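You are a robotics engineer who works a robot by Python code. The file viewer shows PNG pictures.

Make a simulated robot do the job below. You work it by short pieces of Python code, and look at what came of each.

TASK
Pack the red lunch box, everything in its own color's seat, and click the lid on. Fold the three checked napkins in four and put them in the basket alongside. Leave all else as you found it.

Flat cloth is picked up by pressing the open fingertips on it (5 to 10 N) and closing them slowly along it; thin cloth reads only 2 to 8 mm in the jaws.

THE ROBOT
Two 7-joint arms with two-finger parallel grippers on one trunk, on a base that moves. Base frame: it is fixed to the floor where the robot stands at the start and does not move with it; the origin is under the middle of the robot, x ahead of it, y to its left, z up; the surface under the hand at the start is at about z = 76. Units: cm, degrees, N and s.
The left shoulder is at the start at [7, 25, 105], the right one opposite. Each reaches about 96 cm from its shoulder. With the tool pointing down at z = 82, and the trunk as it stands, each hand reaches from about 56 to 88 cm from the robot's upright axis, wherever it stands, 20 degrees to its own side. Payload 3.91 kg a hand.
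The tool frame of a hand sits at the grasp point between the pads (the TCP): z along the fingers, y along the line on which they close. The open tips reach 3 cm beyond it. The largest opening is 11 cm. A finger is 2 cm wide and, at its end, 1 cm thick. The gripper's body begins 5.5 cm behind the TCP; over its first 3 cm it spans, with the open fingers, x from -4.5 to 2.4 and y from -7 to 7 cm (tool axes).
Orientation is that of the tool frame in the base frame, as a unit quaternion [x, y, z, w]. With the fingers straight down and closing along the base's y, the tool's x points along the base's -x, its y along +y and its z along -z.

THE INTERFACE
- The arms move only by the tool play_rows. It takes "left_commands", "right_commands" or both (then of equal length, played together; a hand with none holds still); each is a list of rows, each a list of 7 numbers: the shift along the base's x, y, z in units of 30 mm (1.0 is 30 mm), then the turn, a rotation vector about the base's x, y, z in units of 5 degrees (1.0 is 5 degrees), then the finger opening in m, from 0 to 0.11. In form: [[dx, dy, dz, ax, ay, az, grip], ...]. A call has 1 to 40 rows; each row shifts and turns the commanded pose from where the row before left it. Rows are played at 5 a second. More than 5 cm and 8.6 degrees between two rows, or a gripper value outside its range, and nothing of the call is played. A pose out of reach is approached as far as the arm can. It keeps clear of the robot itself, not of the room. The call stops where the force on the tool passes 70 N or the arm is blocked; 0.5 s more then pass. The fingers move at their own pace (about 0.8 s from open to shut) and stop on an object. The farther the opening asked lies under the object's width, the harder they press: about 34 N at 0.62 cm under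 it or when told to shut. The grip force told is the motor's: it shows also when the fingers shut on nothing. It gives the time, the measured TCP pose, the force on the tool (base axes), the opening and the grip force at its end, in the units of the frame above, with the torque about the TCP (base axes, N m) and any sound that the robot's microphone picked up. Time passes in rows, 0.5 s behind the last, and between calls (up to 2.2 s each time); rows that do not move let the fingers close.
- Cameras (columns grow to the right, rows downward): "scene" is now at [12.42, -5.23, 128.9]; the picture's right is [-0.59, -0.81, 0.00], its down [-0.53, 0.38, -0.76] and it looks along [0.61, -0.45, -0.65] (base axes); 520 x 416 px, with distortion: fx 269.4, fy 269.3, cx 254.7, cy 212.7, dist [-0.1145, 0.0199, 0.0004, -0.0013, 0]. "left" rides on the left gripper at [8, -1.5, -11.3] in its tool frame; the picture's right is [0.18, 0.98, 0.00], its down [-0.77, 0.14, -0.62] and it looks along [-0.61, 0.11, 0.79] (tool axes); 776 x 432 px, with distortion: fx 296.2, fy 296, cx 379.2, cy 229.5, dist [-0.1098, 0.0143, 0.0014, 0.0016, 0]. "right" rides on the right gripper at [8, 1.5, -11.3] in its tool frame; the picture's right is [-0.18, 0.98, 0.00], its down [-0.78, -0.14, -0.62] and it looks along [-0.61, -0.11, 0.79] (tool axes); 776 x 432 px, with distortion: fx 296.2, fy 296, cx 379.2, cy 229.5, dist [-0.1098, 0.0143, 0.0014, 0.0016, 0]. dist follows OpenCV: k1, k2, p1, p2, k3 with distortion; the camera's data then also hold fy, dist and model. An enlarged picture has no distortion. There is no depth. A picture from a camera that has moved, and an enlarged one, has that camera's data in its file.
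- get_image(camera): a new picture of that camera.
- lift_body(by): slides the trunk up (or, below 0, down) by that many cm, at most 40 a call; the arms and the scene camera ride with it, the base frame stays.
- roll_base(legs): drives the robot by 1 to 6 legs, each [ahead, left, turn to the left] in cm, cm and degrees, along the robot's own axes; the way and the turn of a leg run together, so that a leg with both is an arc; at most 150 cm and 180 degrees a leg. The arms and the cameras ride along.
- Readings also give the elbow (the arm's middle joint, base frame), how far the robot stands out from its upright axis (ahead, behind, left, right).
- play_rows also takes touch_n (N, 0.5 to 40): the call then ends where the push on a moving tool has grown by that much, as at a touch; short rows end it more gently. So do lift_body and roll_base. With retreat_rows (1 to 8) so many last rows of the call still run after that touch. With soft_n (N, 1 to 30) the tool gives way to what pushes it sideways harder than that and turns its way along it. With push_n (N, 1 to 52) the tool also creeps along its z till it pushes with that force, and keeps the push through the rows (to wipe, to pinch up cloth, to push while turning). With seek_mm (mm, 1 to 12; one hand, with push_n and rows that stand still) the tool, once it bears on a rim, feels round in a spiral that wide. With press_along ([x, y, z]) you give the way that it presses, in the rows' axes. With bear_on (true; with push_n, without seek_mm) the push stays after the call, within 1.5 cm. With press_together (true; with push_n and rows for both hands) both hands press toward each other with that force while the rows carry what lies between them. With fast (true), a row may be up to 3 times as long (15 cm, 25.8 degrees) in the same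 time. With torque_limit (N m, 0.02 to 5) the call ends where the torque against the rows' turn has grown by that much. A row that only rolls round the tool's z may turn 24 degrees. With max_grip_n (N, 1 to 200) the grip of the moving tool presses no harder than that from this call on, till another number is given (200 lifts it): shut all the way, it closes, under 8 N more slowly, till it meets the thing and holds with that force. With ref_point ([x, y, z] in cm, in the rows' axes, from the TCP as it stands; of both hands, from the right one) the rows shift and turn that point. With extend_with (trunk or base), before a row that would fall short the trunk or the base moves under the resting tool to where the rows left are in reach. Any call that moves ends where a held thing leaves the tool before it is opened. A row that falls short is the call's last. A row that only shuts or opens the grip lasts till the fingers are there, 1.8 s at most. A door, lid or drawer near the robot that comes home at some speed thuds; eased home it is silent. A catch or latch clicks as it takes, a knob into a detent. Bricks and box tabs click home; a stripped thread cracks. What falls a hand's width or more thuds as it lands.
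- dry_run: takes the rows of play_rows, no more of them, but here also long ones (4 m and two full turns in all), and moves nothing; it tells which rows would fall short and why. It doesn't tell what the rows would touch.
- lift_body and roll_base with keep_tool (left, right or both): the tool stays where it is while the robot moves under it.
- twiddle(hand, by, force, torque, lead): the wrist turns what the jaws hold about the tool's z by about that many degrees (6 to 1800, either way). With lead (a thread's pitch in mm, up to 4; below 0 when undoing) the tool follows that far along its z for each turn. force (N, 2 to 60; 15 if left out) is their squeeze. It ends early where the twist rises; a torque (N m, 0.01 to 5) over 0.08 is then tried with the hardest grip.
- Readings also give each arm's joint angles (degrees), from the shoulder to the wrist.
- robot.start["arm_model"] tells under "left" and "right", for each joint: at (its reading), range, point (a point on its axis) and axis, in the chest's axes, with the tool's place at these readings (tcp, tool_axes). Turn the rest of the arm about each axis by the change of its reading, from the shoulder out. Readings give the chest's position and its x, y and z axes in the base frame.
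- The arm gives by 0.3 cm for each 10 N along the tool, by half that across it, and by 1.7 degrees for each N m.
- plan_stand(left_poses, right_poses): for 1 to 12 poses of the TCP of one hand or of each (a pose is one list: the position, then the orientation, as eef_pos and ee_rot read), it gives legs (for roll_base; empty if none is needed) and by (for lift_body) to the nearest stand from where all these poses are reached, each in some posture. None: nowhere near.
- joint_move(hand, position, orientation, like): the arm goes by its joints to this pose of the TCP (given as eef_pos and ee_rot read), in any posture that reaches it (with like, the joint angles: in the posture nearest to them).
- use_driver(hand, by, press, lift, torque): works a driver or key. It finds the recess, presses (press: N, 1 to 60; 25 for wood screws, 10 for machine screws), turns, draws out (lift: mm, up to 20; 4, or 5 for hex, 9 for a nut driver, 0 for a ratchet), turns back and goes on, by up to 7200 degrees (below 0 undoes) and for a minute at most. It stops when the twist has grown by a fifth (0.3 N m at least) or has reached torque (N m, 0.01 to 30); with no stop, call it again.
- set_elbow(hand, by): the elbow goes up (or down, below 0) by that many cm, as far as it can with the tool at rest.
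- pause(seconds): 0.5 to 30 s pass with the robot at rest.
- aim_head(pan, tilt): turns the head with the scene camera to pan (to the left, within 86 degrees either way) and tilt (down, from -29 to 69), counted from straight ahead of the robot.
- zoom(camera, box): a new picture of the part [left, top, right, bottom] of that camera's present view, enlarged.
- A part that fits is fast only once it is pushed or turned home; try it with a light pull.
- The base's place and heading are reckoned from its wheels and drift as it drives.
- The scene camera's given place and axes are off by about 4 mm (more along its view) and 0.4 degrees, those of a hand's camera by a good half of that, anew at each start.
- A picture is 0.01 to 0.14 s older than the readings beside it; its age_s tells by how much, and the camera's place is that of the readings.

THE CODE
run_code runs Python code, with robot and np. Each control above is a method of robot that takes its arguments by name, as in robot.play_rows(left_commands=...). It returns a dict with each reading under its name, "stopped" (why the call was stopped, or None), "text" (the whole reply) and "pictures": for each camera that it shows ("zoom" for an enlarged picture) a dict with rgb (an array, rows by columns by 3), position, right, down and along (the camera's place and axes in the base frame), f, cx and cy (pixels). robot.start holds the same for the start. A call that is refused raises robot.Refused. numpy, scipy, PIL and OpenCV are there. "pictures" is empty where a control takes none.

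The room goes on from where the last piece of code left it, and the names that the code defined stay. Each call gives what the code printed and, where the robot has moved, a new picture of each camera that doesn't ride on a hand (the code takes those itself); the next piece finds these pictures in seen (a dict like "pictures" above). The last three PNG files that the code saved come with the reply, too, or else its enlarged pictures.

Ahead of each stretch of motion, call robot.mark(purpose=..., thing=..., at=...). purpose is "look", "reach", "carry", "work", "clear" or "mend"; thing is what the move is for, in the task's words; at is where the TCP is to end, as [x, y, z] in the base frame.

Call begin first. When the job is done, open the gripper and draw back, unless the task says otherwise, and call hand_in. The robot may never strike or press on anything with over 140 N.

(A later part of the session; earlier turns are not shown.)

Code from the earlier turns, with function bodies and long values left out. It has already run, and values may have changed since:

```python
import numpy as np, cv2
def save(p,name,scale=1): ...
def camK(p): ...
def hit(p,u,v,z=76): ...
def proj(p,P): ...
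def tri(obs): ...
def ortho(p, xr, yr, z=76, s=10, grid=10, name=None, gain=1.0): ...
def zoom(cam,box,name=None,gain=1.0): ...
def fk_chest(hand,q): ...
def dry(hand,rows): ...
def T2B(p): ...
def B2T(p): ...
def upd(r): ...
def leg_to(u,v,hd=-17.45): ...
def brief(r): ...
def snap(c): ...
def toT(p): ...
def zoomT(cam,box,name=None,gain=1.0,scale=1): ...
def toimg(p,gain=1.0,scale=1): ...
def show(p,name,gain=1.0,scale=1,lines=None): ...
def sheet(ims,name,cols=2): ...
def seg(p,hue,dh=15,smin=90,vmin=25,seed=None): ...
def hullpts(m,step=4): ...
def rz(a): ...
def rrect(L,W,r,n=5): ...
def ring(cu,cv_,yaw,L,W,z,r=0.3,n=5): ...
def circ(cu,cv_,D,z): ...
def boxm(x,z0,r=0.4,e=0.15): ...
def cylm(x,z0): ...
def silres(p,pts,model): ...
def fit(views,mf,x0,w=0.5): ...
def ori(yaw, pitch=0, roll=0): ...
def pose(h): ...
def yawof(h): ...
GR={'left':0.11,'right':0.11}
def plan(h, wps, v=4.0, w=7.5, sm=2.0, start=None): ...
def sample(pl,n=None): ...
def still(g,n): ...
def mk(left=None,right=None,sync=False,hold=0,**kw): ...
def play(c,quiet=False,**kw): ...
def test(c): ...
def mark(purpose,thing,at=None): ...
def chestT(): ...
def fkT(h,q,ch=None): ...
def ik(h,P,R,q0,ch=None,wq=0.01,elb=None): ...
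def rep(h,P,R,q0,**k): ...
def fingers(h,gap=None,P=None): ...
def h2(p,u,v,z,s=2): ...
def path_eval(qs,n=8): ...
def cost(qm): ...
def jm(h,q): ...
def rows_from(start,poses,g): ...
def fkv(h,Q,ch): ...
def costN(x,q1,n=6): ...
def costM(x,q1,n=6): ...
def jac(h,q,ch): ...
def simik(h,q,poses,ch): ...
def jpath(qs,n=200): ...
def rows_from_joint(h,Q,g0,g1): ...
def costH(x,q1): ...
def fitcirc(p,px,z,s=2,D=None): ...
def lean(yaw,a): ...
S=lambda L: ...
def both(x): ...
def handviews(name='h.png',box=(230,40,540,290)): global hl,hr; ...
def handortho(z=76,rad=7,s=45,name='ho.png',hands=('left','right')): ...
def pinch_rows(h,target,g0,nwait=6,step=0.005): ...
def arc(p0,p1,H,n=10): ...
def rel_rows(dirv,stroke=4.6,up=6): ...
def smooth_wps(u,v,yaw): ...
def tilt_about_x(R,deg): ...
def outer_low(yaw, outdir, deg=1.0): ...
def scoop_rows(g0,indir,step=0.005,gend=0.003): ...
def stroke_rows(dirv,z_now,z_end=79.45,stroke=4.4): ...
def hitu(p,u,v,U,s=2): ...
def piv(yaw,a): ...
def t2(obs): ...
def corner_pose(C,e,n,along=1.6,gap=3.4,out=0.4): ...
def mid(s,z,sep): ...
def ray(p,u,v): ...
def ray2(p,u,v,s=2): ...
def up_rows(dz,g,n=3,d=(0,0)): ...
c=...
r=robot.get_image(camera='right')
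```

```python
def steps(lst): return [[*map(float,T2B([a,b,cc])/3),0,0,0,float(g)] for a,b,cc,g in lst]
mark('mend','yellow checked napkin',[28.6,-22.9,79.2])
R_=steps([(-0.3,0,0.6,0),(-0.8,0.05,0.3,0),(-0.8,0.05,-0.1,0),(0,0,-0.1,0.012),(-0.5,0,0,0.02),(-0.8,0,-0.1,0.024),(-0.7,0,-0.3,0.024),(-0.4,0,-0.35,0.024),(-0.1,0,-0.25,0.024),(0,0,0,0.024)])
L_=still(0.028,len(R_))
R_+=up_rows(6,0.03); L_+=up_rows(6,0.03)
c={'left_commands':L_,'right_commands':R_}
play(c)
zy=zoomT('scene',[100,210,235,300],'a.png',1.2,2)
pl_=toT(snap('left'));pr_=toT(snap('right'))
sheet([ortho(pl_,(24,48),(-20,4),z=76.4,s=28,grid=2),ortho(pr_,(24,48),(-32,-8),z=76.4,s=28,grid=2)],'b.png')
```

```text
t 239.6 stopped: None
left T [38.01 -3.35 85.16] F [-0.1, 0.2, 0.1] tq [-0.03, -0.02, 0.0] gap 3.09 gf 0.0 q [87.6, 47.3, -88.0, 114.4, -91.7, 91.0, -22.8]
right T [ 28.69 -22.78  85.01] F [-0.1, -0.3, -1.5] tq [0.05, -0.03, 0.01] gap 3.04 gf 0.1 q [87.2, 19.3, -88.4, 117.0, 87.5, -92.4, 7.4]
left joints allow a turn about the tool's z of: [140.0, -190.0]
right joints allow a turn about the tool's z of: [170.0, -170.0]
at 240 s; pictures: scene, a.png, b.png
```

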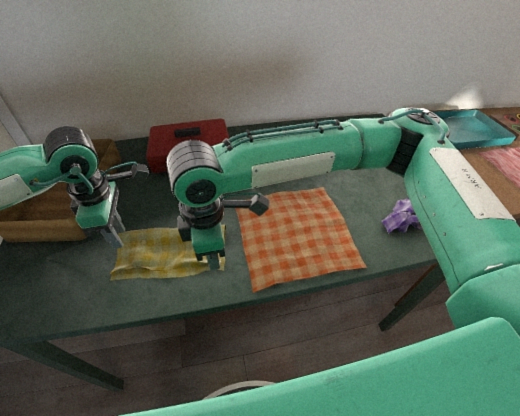

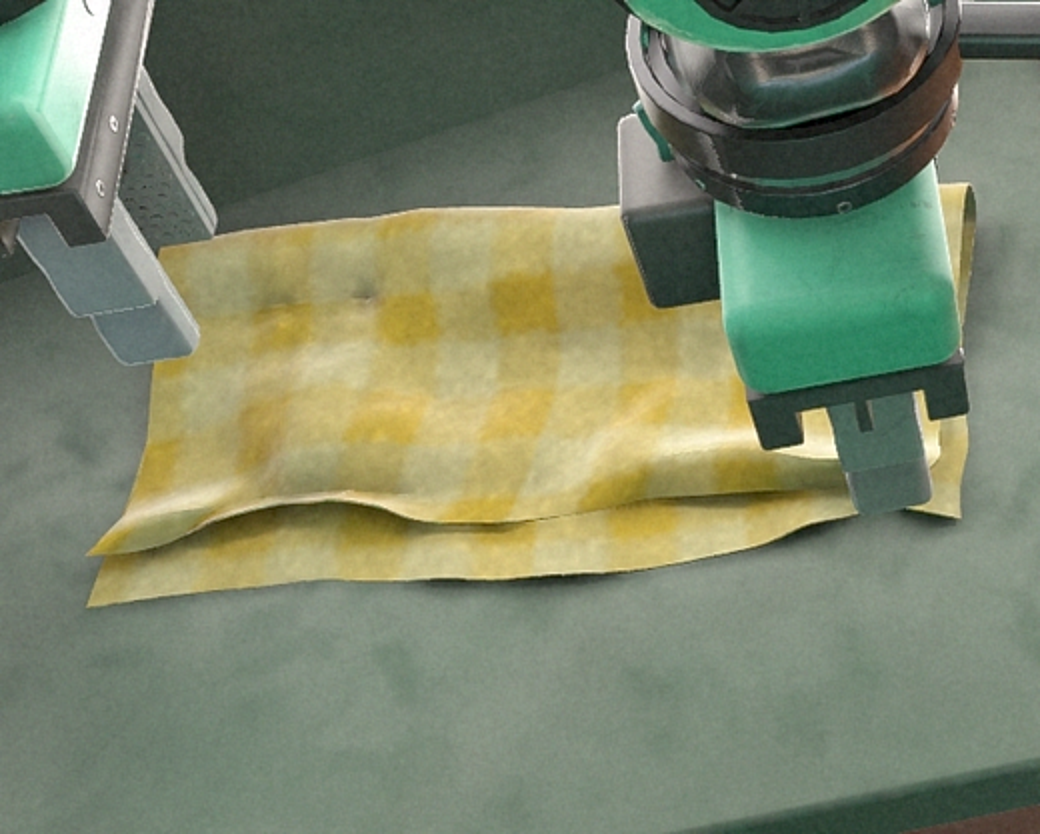

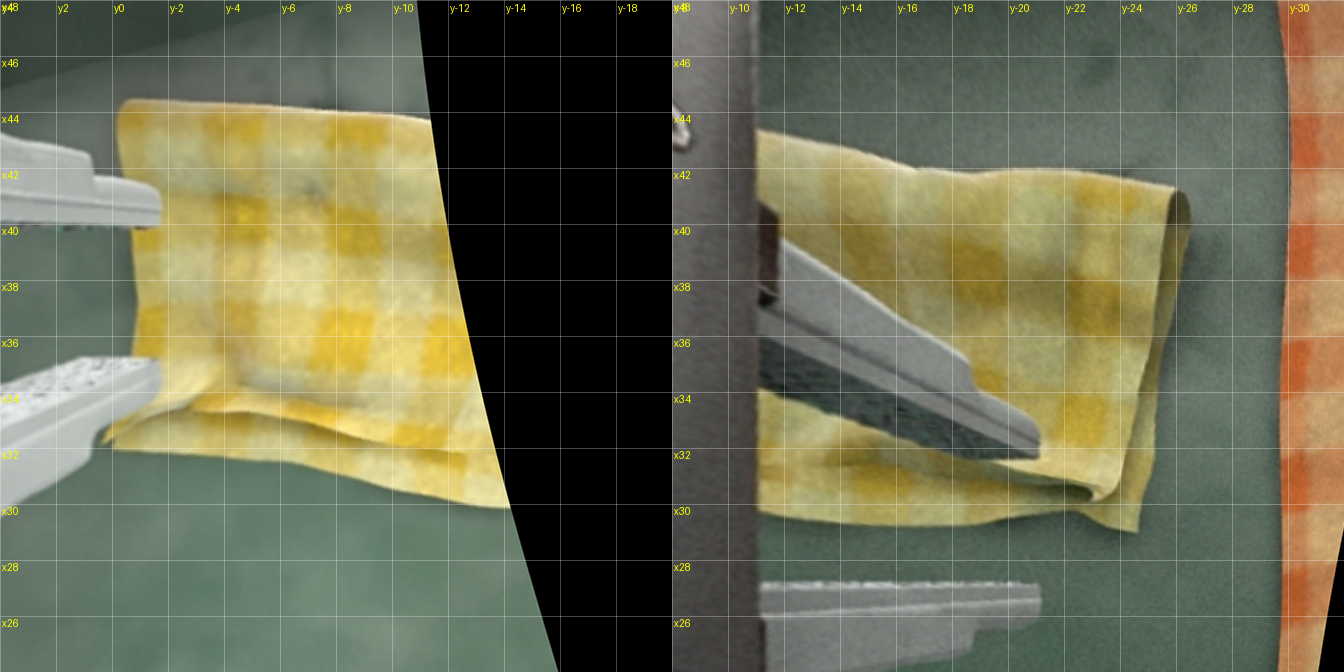

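```python
nL=np.array([np.cos(np.radians(-94)),np.sin(np.radians(-94))])
mark('reach','yellow checked napkin',[38.3,-2.7,81.5])
c=mk(left=[((38.2,-2.9,84.5),140,0.044),((38.3,-2.7,81.6),outer_low(176,-nL,1.0),0.048)],right=[((27.5,-32,87.5),90,0.034),((25.5,-48,87),90,0.036),((24.7,-53.6,83.5),90,0.036)],v=3.2,w=8.3,sync=True)
if test(c):
    play(c)
    zy=zoomT('scene',[100,210,235,300],'a.png',1.2,2)
    handortho(76.3,8,40)
    handviews('h.png',(130,10,640,330))
```

```text
13 rows: every row is in reach
t 243.3 stopped: None
left T [38.3  -2.65 81.59] F [-0.3, 0.1, 0.3] tq [-0.02, -0.05, 0.01] gap 4.73 gf 0.1 q [83.7, 48.3, -88.8, 113.2, -94.6, 87.9, 60.8]
right T [ 24.72 -53.56  83.49] F [-0.4, -0.2, -1.0] tq [0.04, -0.07, 0.0] gap 3.64 gf 0.0 q [83.4, 73.0, -87.4, 136.7, 86.0, -88.5, -26.6]
left joints allow a turn about the tool's z of: [230.0, -110.0]
right joints allow a turn about the tool's z of: [190.0, -140.0]
at 243 s; pictures: scene, a.png, ho.png, h.png
```

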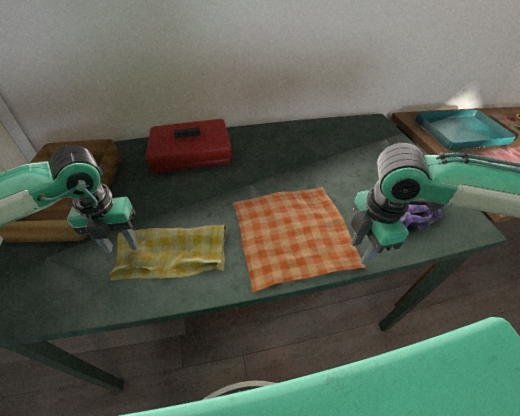

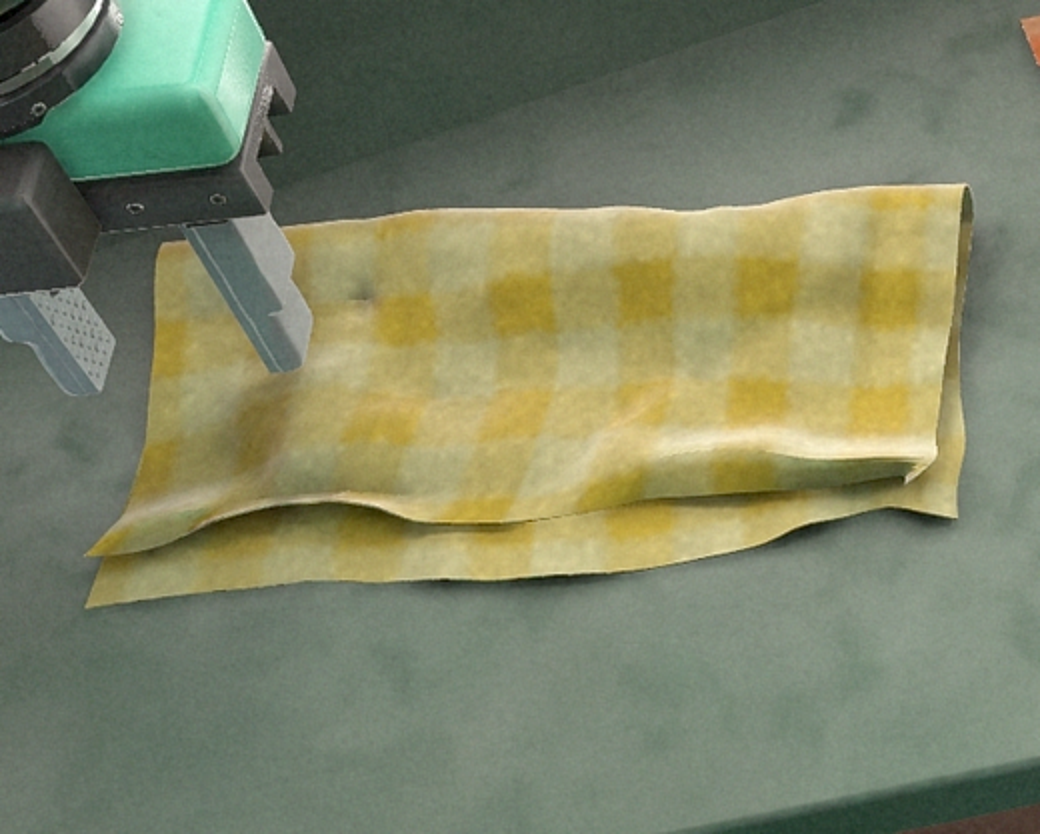

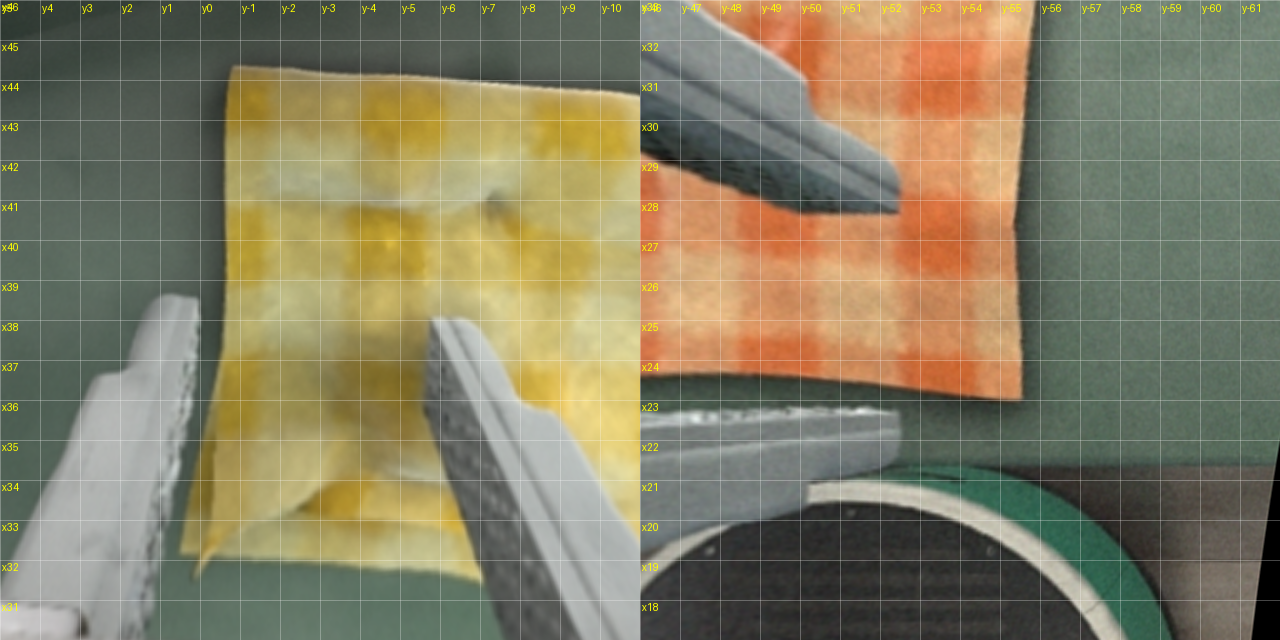

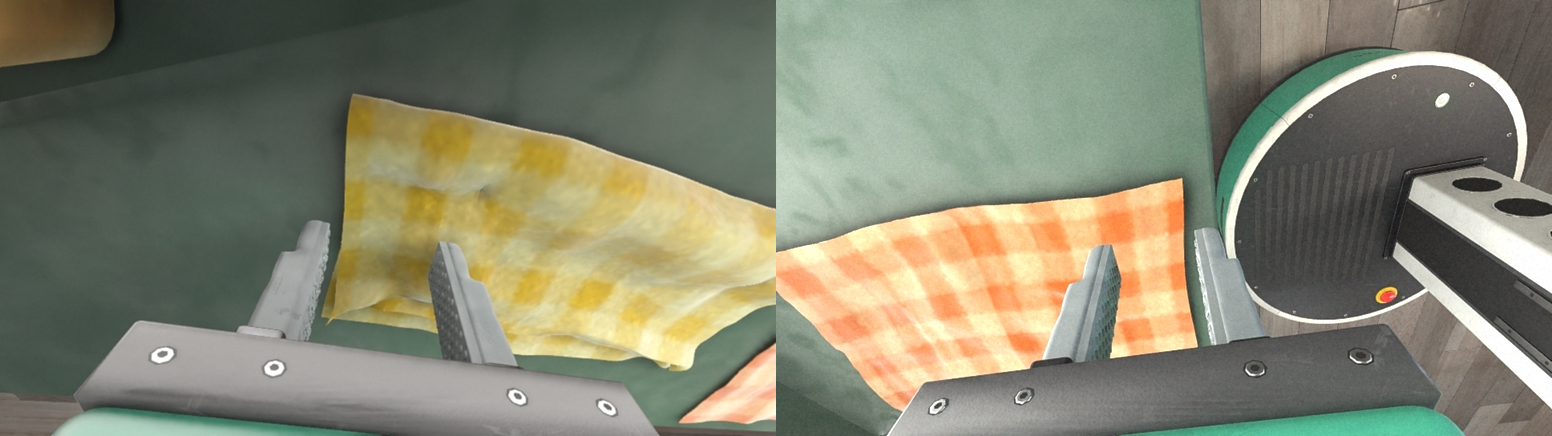

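```python
mark('work','yellow checked napkin',[38.2,-4.8,79.2])
c=mk(left=[((38.3,-2.5,80.2),None,0.048,1.4),((38.3,-2.5,79.45),None,None,0.7)],sm=1.0)
play(c,quiet=True)
play({'left_commands':still(0.048,4)+scoop_rows(0.048,nL)},push_n=8)
zy=zoomT('scene',[100,210,235,300],'a.png',1.2,2)
zoomT('left',[230,40,560,290],'b.png',1.0,1.5);
```

```text
t 247.7 stopped: None
left T [38.16 -4.67 79.19] F [0.6, 1.9, 6.7] tq [-0.02, -0.03, 0.01] gap 0.26 gf 22.9 q [81.2, 45.6, -89.5, 112.5, -97.3, 86.2, 63.3]
right T [ 24.7  -53.59  83.49] F [-0.5, -0.4, -1.2] tq [0.06, -0.08, 0.0] gap 3.64 gf 0.1 q [83.3, 73.0, -87.4, 136.6, 86.0, -88.5, -26.6]
left joints allow a turn about the tool's z of: [230.0, -110.0]
at 248 s; pictures: scene, a.png, b.png
```

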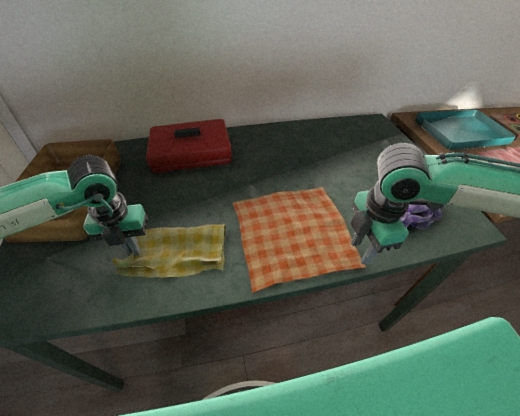

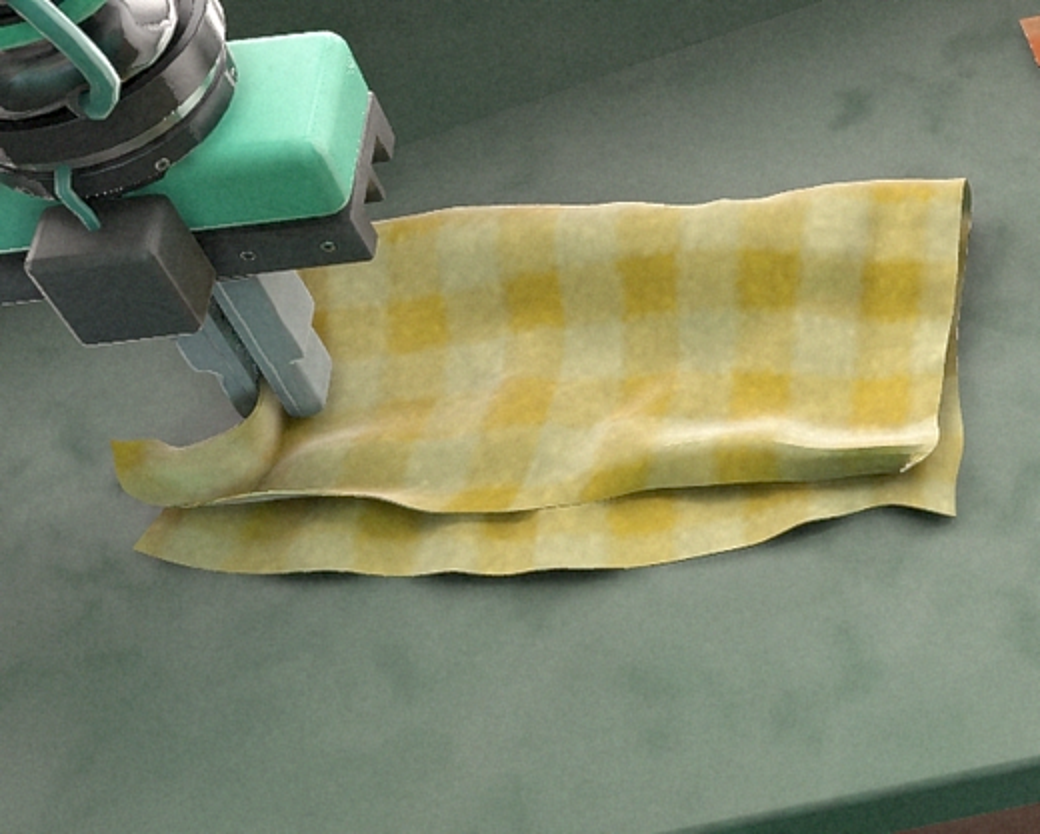

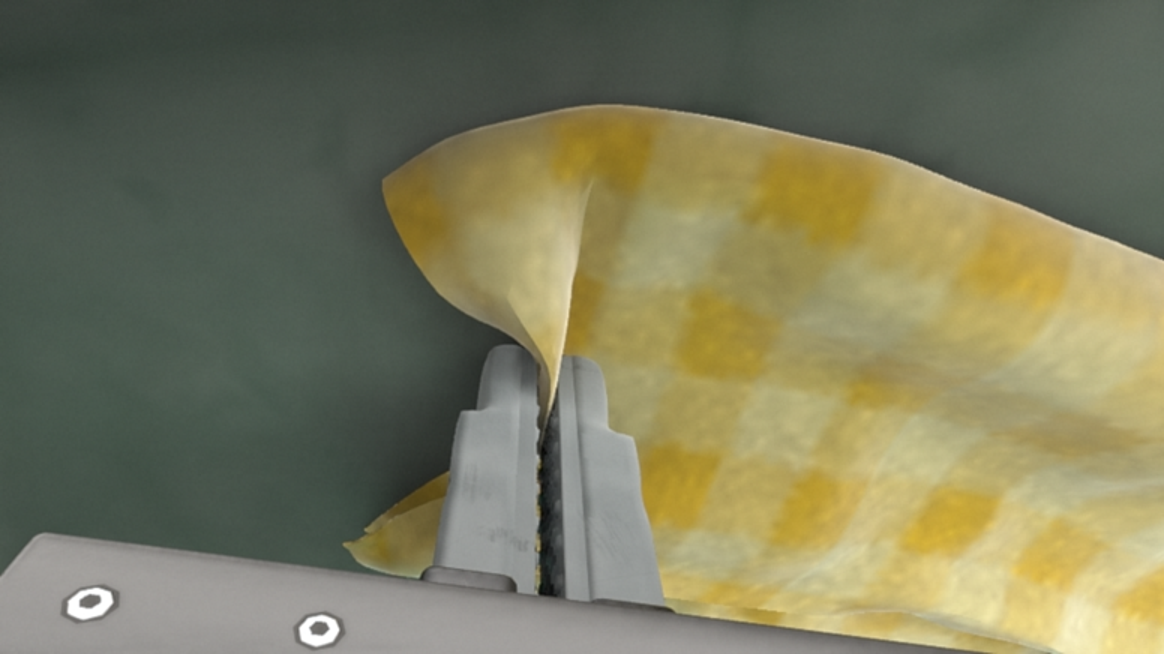

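```python
pl=pose('left')[0]; Le=np.array([35.9,-20.2,81.0])
w=arc(pl,Le,6.3); n=len(w)
w=[(q[0],ori(176-6.4*(i+1)/n),0) for i,q in enumerate(w)]
c=mk(left=w,v=1.8)
if test(c):
    mark('work','yellow checked napkin',Le)
    play(c)
    zy=zoomT('scene',[140,200,250,300],'a.png',1.2,2)
    zoomT('left',[230,40,560,290],'b.png',1.0,1.5)
    ortho(toT(snap('left')),(26,48),(-30,-8),z=76.6,s=32,grid=2,name='c.png')
```

```text
15 rows: every row is in reach
t 251.1 stopped: None
left T [ 35.87 -20.31  80.6 ] F [0.1, 0.2, 0.5] tq [-0.03, 0.0, 0.02] gap 0.26 gf 23.4 q [83.0, 24.2, -90.1, 108.1, -96.9, 89.4, 73.5]
right T [ 24.72 -53.62  83.48] F [-0.4, -0.4, -1.2] tq [0.06, -0.06, 0.0] gap 3.64 gf 0.2 q [83.3, 73.0, -87.5, 136.7, 85.9, -88.5, -26.5]
left joints allow a turn about the tool's z of: [240.0, -100.0]
at 251 s; pictures: scene, a.png, b.png, c.png
```

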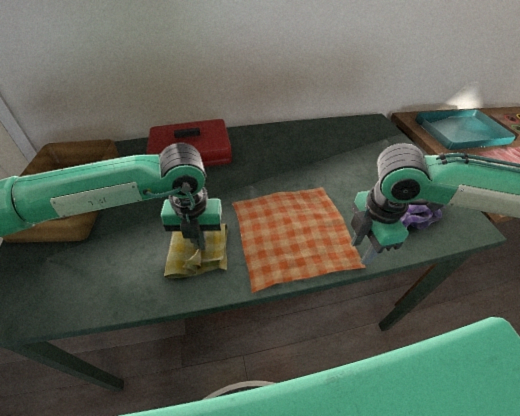

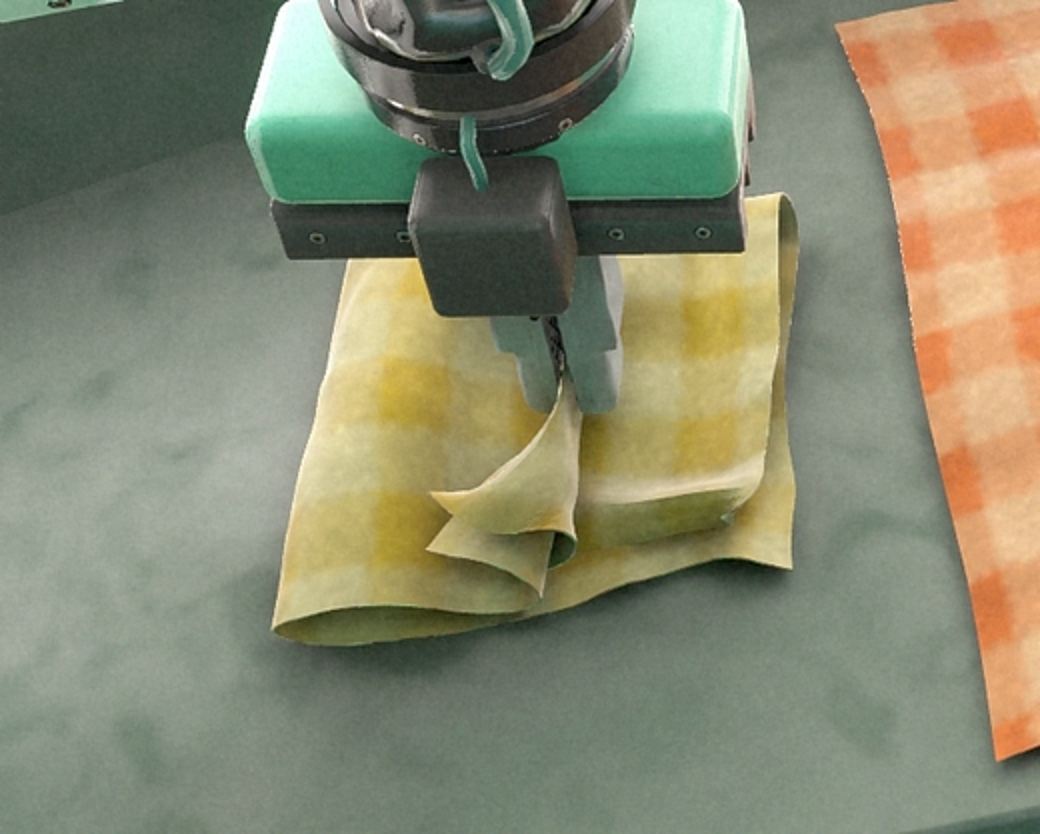

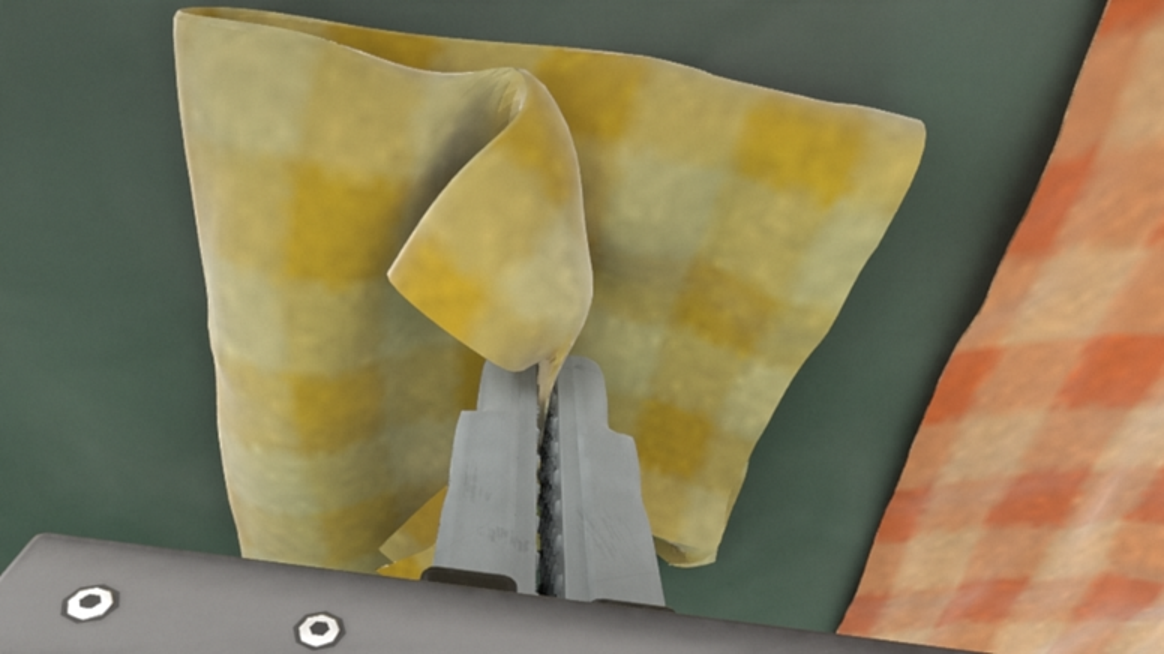

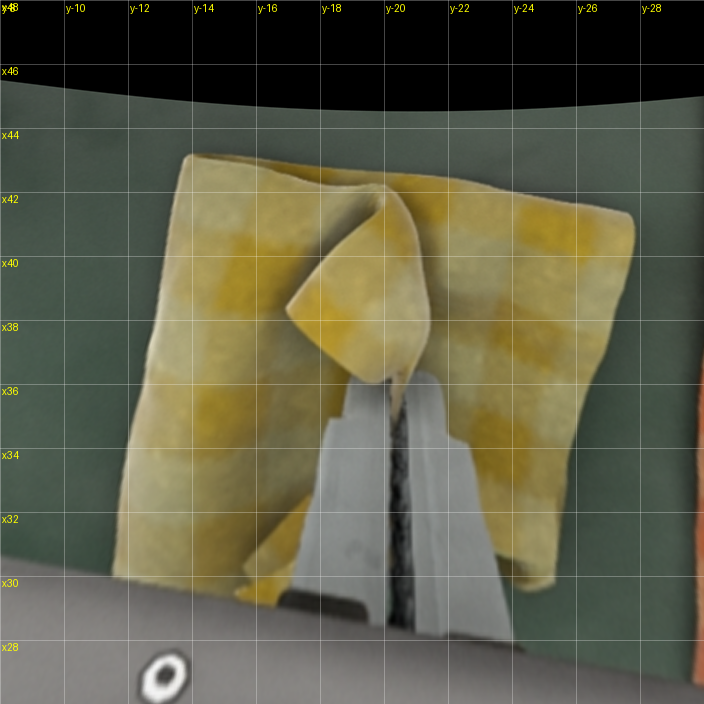

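```python
d=np.array([-0.15,-0.99])
R_=steps([(d[0]*0.5,d[1]*0.5,0.1,0),(d[0]*0.6,d[1]*0.6,0.1,0)])+stroke_rows(d,80.8,79.4,4.8)+up_rows(7,0.036)
mark('clear','yellow checked napkin',[35,-26,86.4])
play({'left_commands':R_})
zy=zoomT('scene',[140,200,250,300],'a.png',1.2,2)
zoomT('left',[130,20,520,300],'b.png',1.0,1.5)
ortho(toT(snap('left')),(26,48),(-30,-8),z=76.6,s=32,grid=2,name='c.png');
```

```text
t 254.4 stopped: None
left T [ 35.01 -26.19  86.45] F [0.0, 0.2, -0.1] tq [-0.03, -0.02, 0.01] gap 3.56 gf 0.0 q [87.0, 15.9, -85.9, 104.6, -92.0, 93.8, 78.1]
right T [ 24.72 -53.64  83.46] F [-0.2, -0.3, -1.0] tq [0.05, -0.04, 0.0] gap 3.64 gf 0.0 q [83.3, 73.0, -87.5, 136.7, 85.9, -88.5, -26.5]
left joints allow a turn about the tool's z of: [250.0, -90.0]
at 254 s; pictures: scene, a.png, b.png, c.png
```

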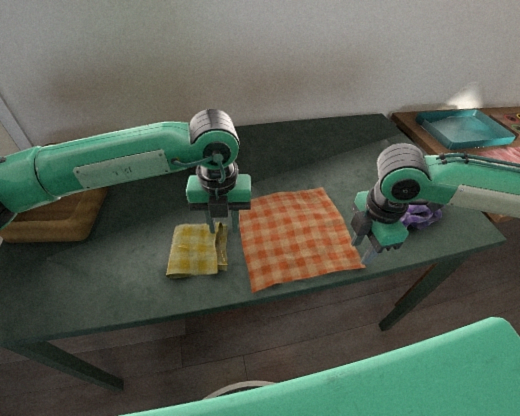

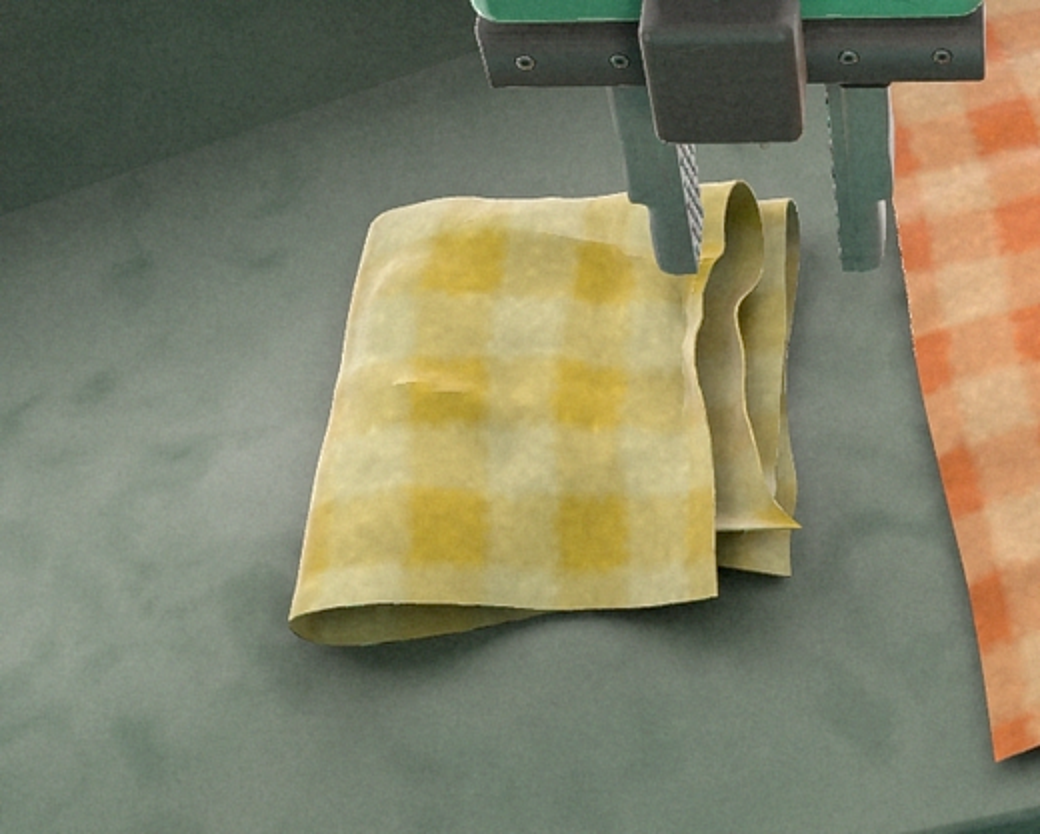

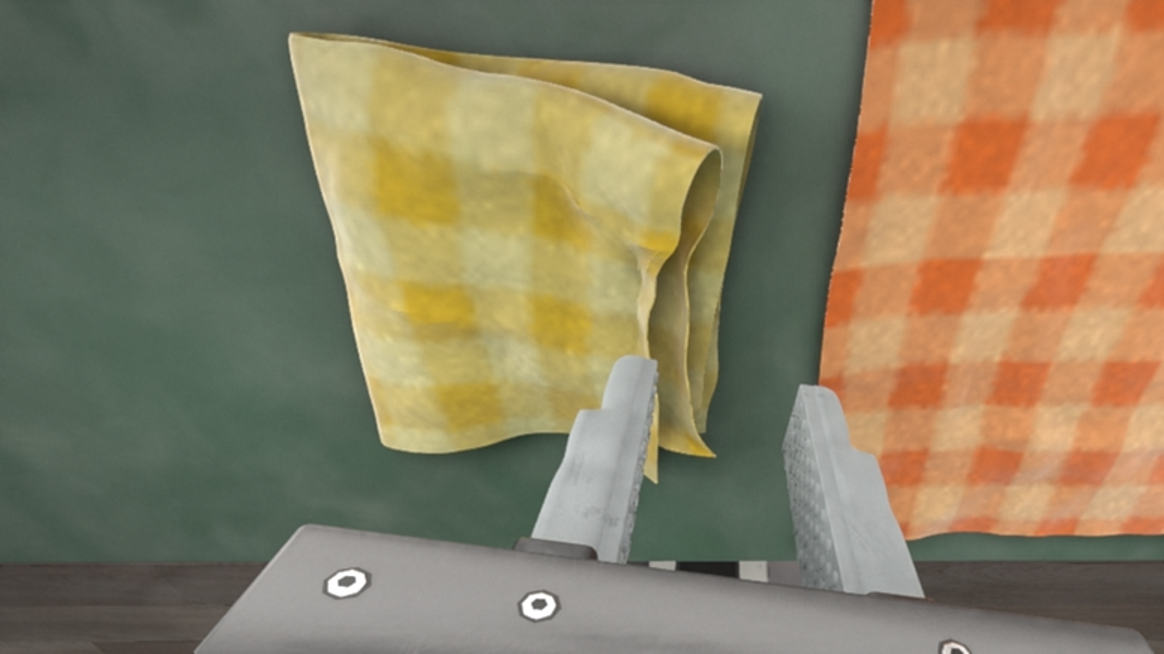

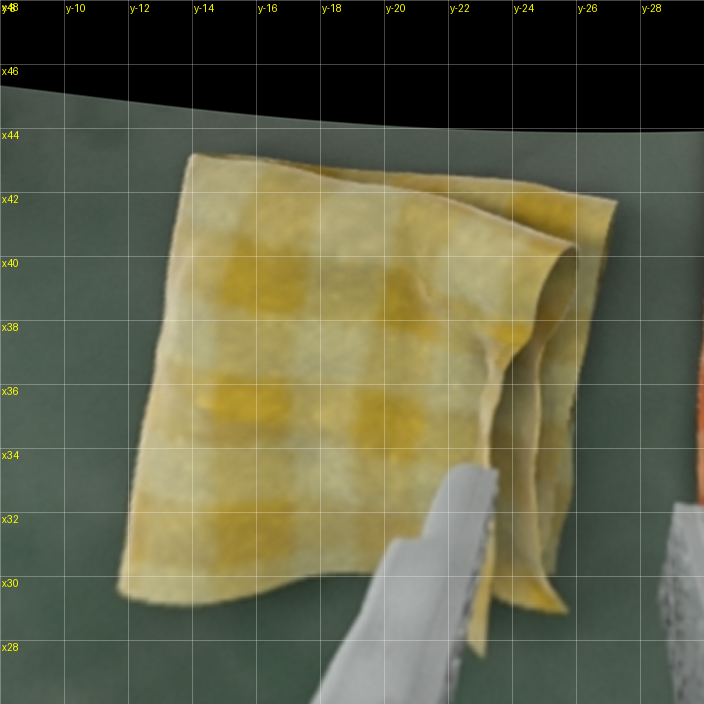

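```python
nI=np.array([-0.993,0.113]); E=np.array([42.65,-19.8]); g0=0.056
cen=E+nI*(g0*100/2-0.5); print(cen)
mark('reach','yellow checked napkin',[*cen,83.0])
c=mk(left=[((38,-22.5,86.5),125,0.05),((*cen,83.0),outer_low(83.5,-nI,1.3),g0)],v=3,w=8.3)
if test(c):
    play(c)
    zy=zoomT('scene',[140,200,250,300],'a.png',1.2,2)
    zoomT('left',[230,40,560,290],'b.png',1.0,1.5)
    ortho(toT(snap('left')),(26,48),(-30,-8),z=76.5,s=32,grid=1,name='c.png');
```

```text
[ 40.3661 -19.5401]
13 rows: every row is in reach
t 257.2 stopped: None
left T [ 40.32 -19.48  82.95] F [-0.2, 0.1, 0.2] tq [-0.01, -0.02, 0.0] gap 5.59 gf 0.0 q [85.3, 23.9, -88.8, 100.8, -93.3, 90.4, -20.0]
right T [ 24.71 -53.63  83.46] F [0.1, -0.4, -1.0] tq [0.07, 0.01, 0.01] gap 3.64 gf 0.0 q [83.1, 73.0, -87.6, 136.7, 85.6, -88.3, -26.5]
left joints allow a turn about the tool's z of: [150.0, -190.0]
at 257 s; pictures: scene, a.png, b.png, c.png
```

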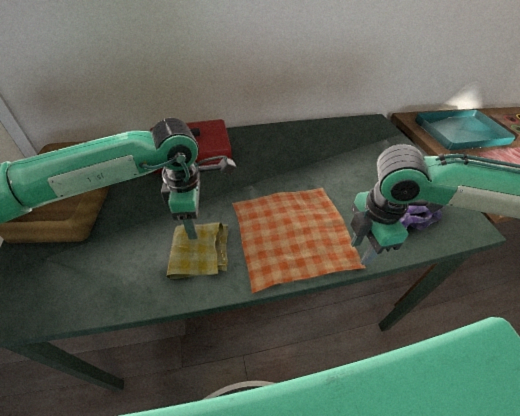

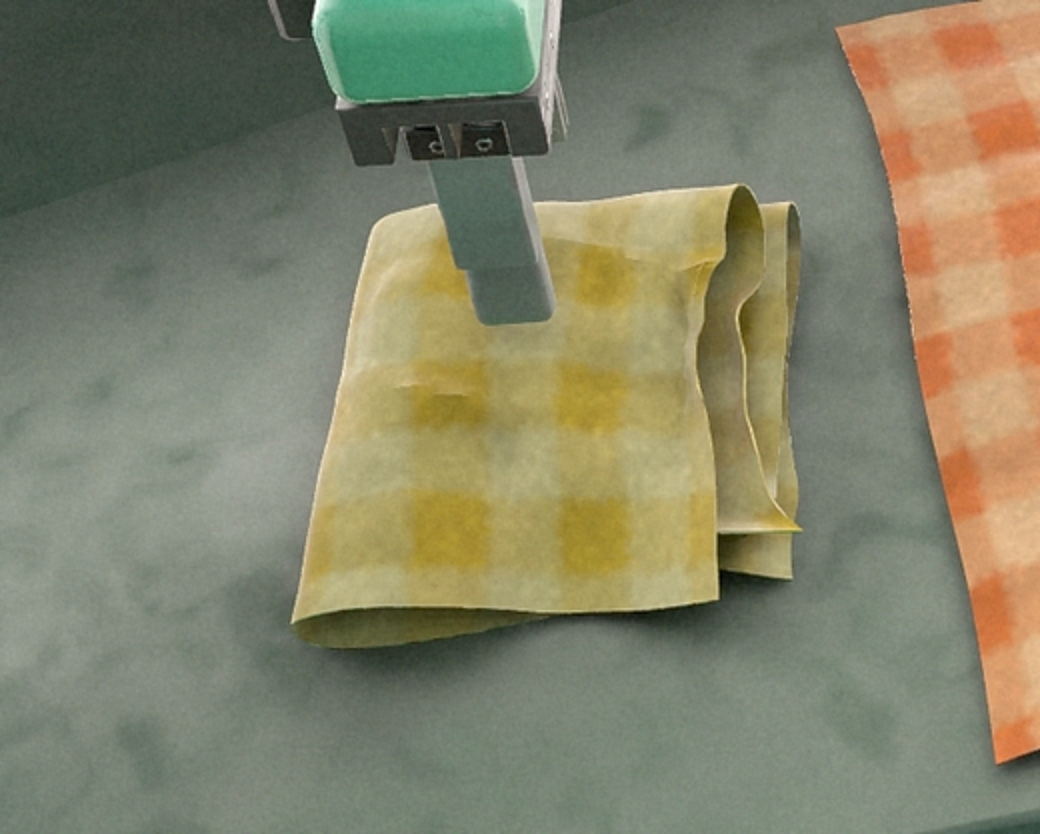

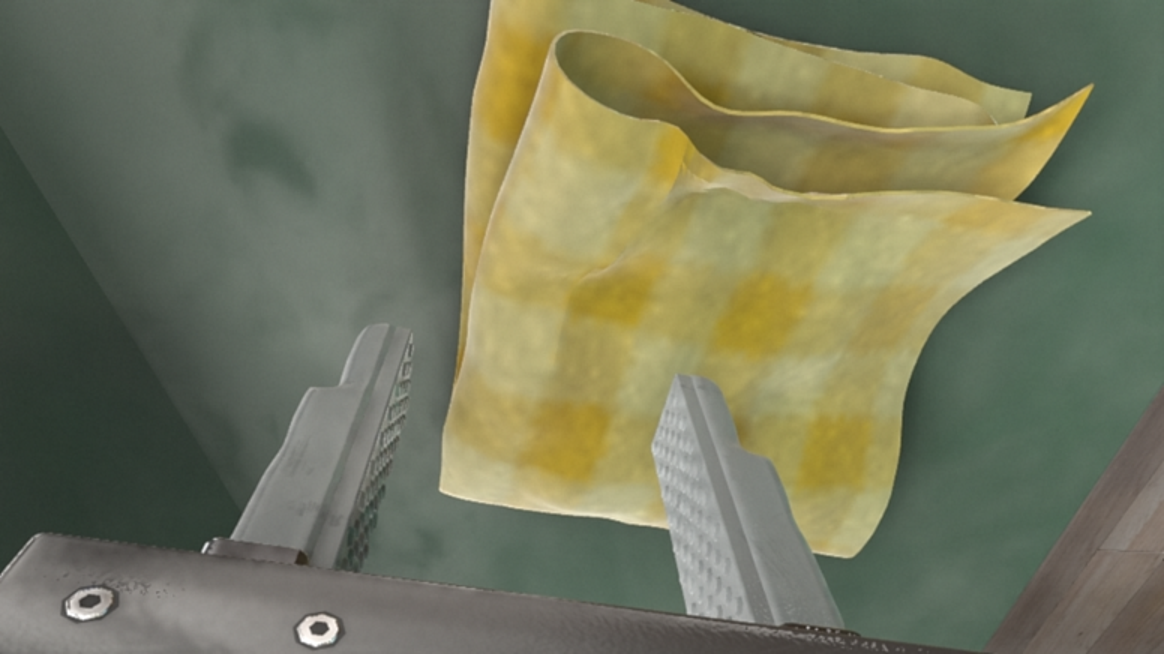

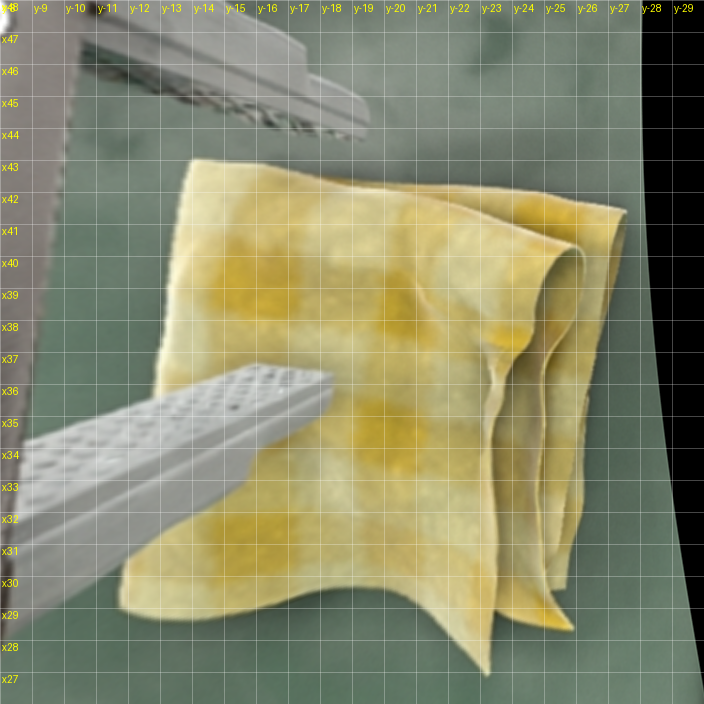

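```python
cen=np.array([40.1,-19.5])
mark('work','yellow checked napkin',[37.5,-19.2,79.3])
c=mk(left=[((*cen,80.4),None,g0,1.5),((*cen,79.55),None,None,0.7)],sm=1.0)
play(c,quiet=True)
play({'left_commands':still(g0,4)+scoop_rows(g0,nI)},push_n=8)
zy=zoomT('scene',[140,200,250,300],'a.png',1.2,2)
zoomT('left',[230,40,560,290],'b.png',1.0,1.5);
```

```text
t 262.0 stopped: None
left T [ 37.54 -19.27  79.24] F [2.0, -1.1, 8.6] tq [-0.03, -0.03, 0.01] gap 0.44 gf 4.6 q [82.1, 25.1, -90.8, 105.2, -97.1, 88.0, -16.7]
right T [ 24.7  -53.63  83.48] F [-0.2, 0.0, -1.0] tq [0.02, -0.04, 0.01] gap 3.64 gf 0.1 q [83.1, 73.0, -87.6, 136.6, 85.6, -88.3, -26.5]
left joints allow a turn about the tool's z of: [150.0, -190.0]
at 262 s; pictures: scene, a.png, b.png
```

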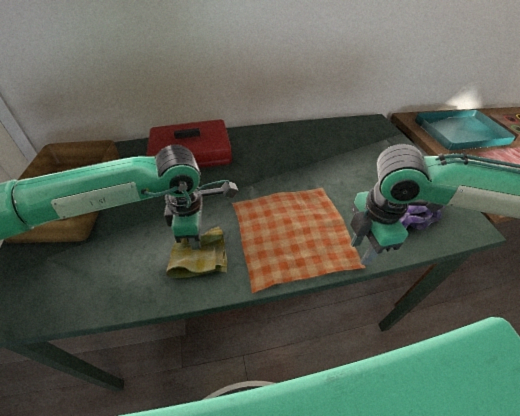

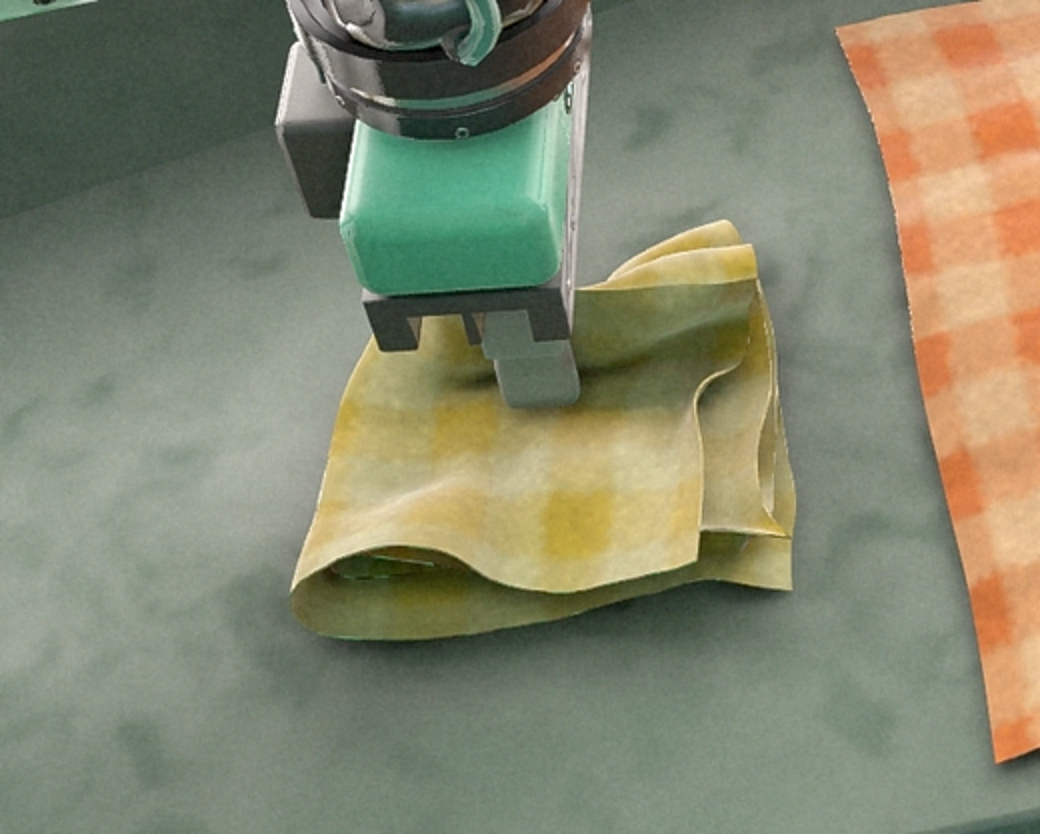

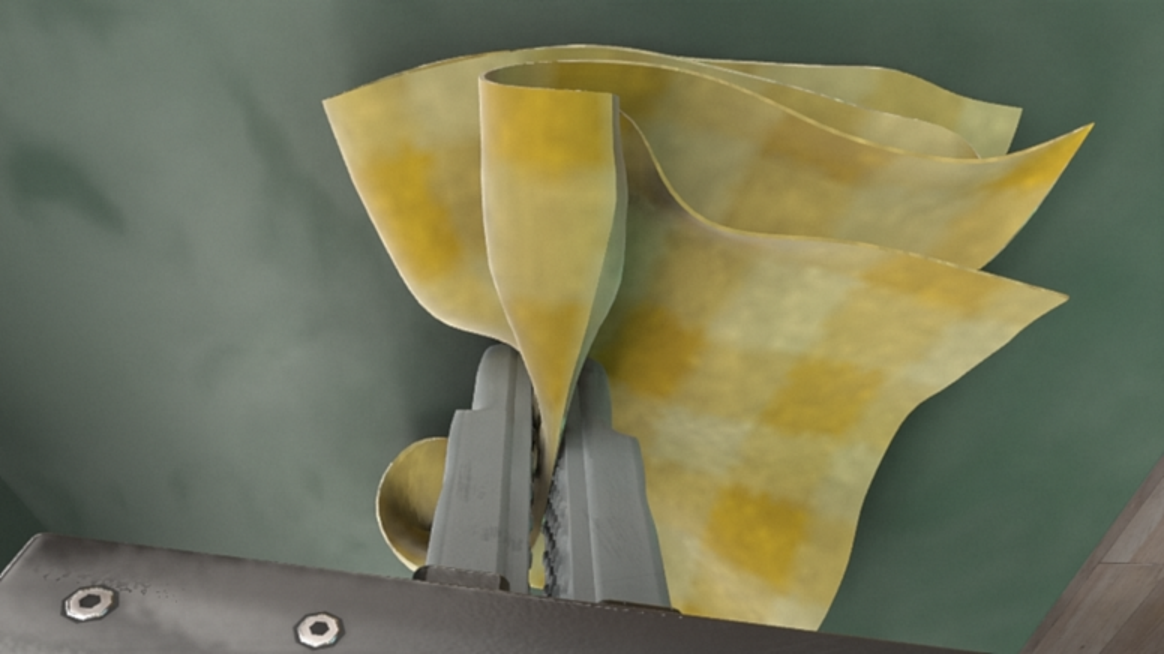

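```python
mark('carry','yellow checked napkin',[37,-19.2,83.8])
play({'left_commands':still(0,1)+steps([(0,0,0.8,0),(-0.2,0,1.4,0),(-0.2,0,1.5,0),(-0.1,0,1.0,0)])})
zy=zoomT('scene',[140,200,250,300],'a.png',1.2,2)
zoomT('left',[230,40,560,290],'b.png',1.0,1.5);
```

```text
t 263.6 stopped: None
left T [ 36.95 -19.24  83.7 ] F [-0.2, 0.2, 0.1] tq [-0.03, -0.03, 0.0] gap 0.29 gf 34.0 q [85.3, 25.4, -88.1, 107.0, -92.9, 91.4, -15.0]
right T [ 24.72 -53.63  83.48] F [-0.1, -0.1, -0.9] tq [0.04, -0.02, 0.01] gap 3.64 gf 0.0 q [83.1, 73.0, -87.6, 136.7, 85.6, -88.3, -26.5]
left joints allow a turn about the tool's z of: [150.0, -190.0]
at 264 s; pictures: scene, a.png, b.png
```

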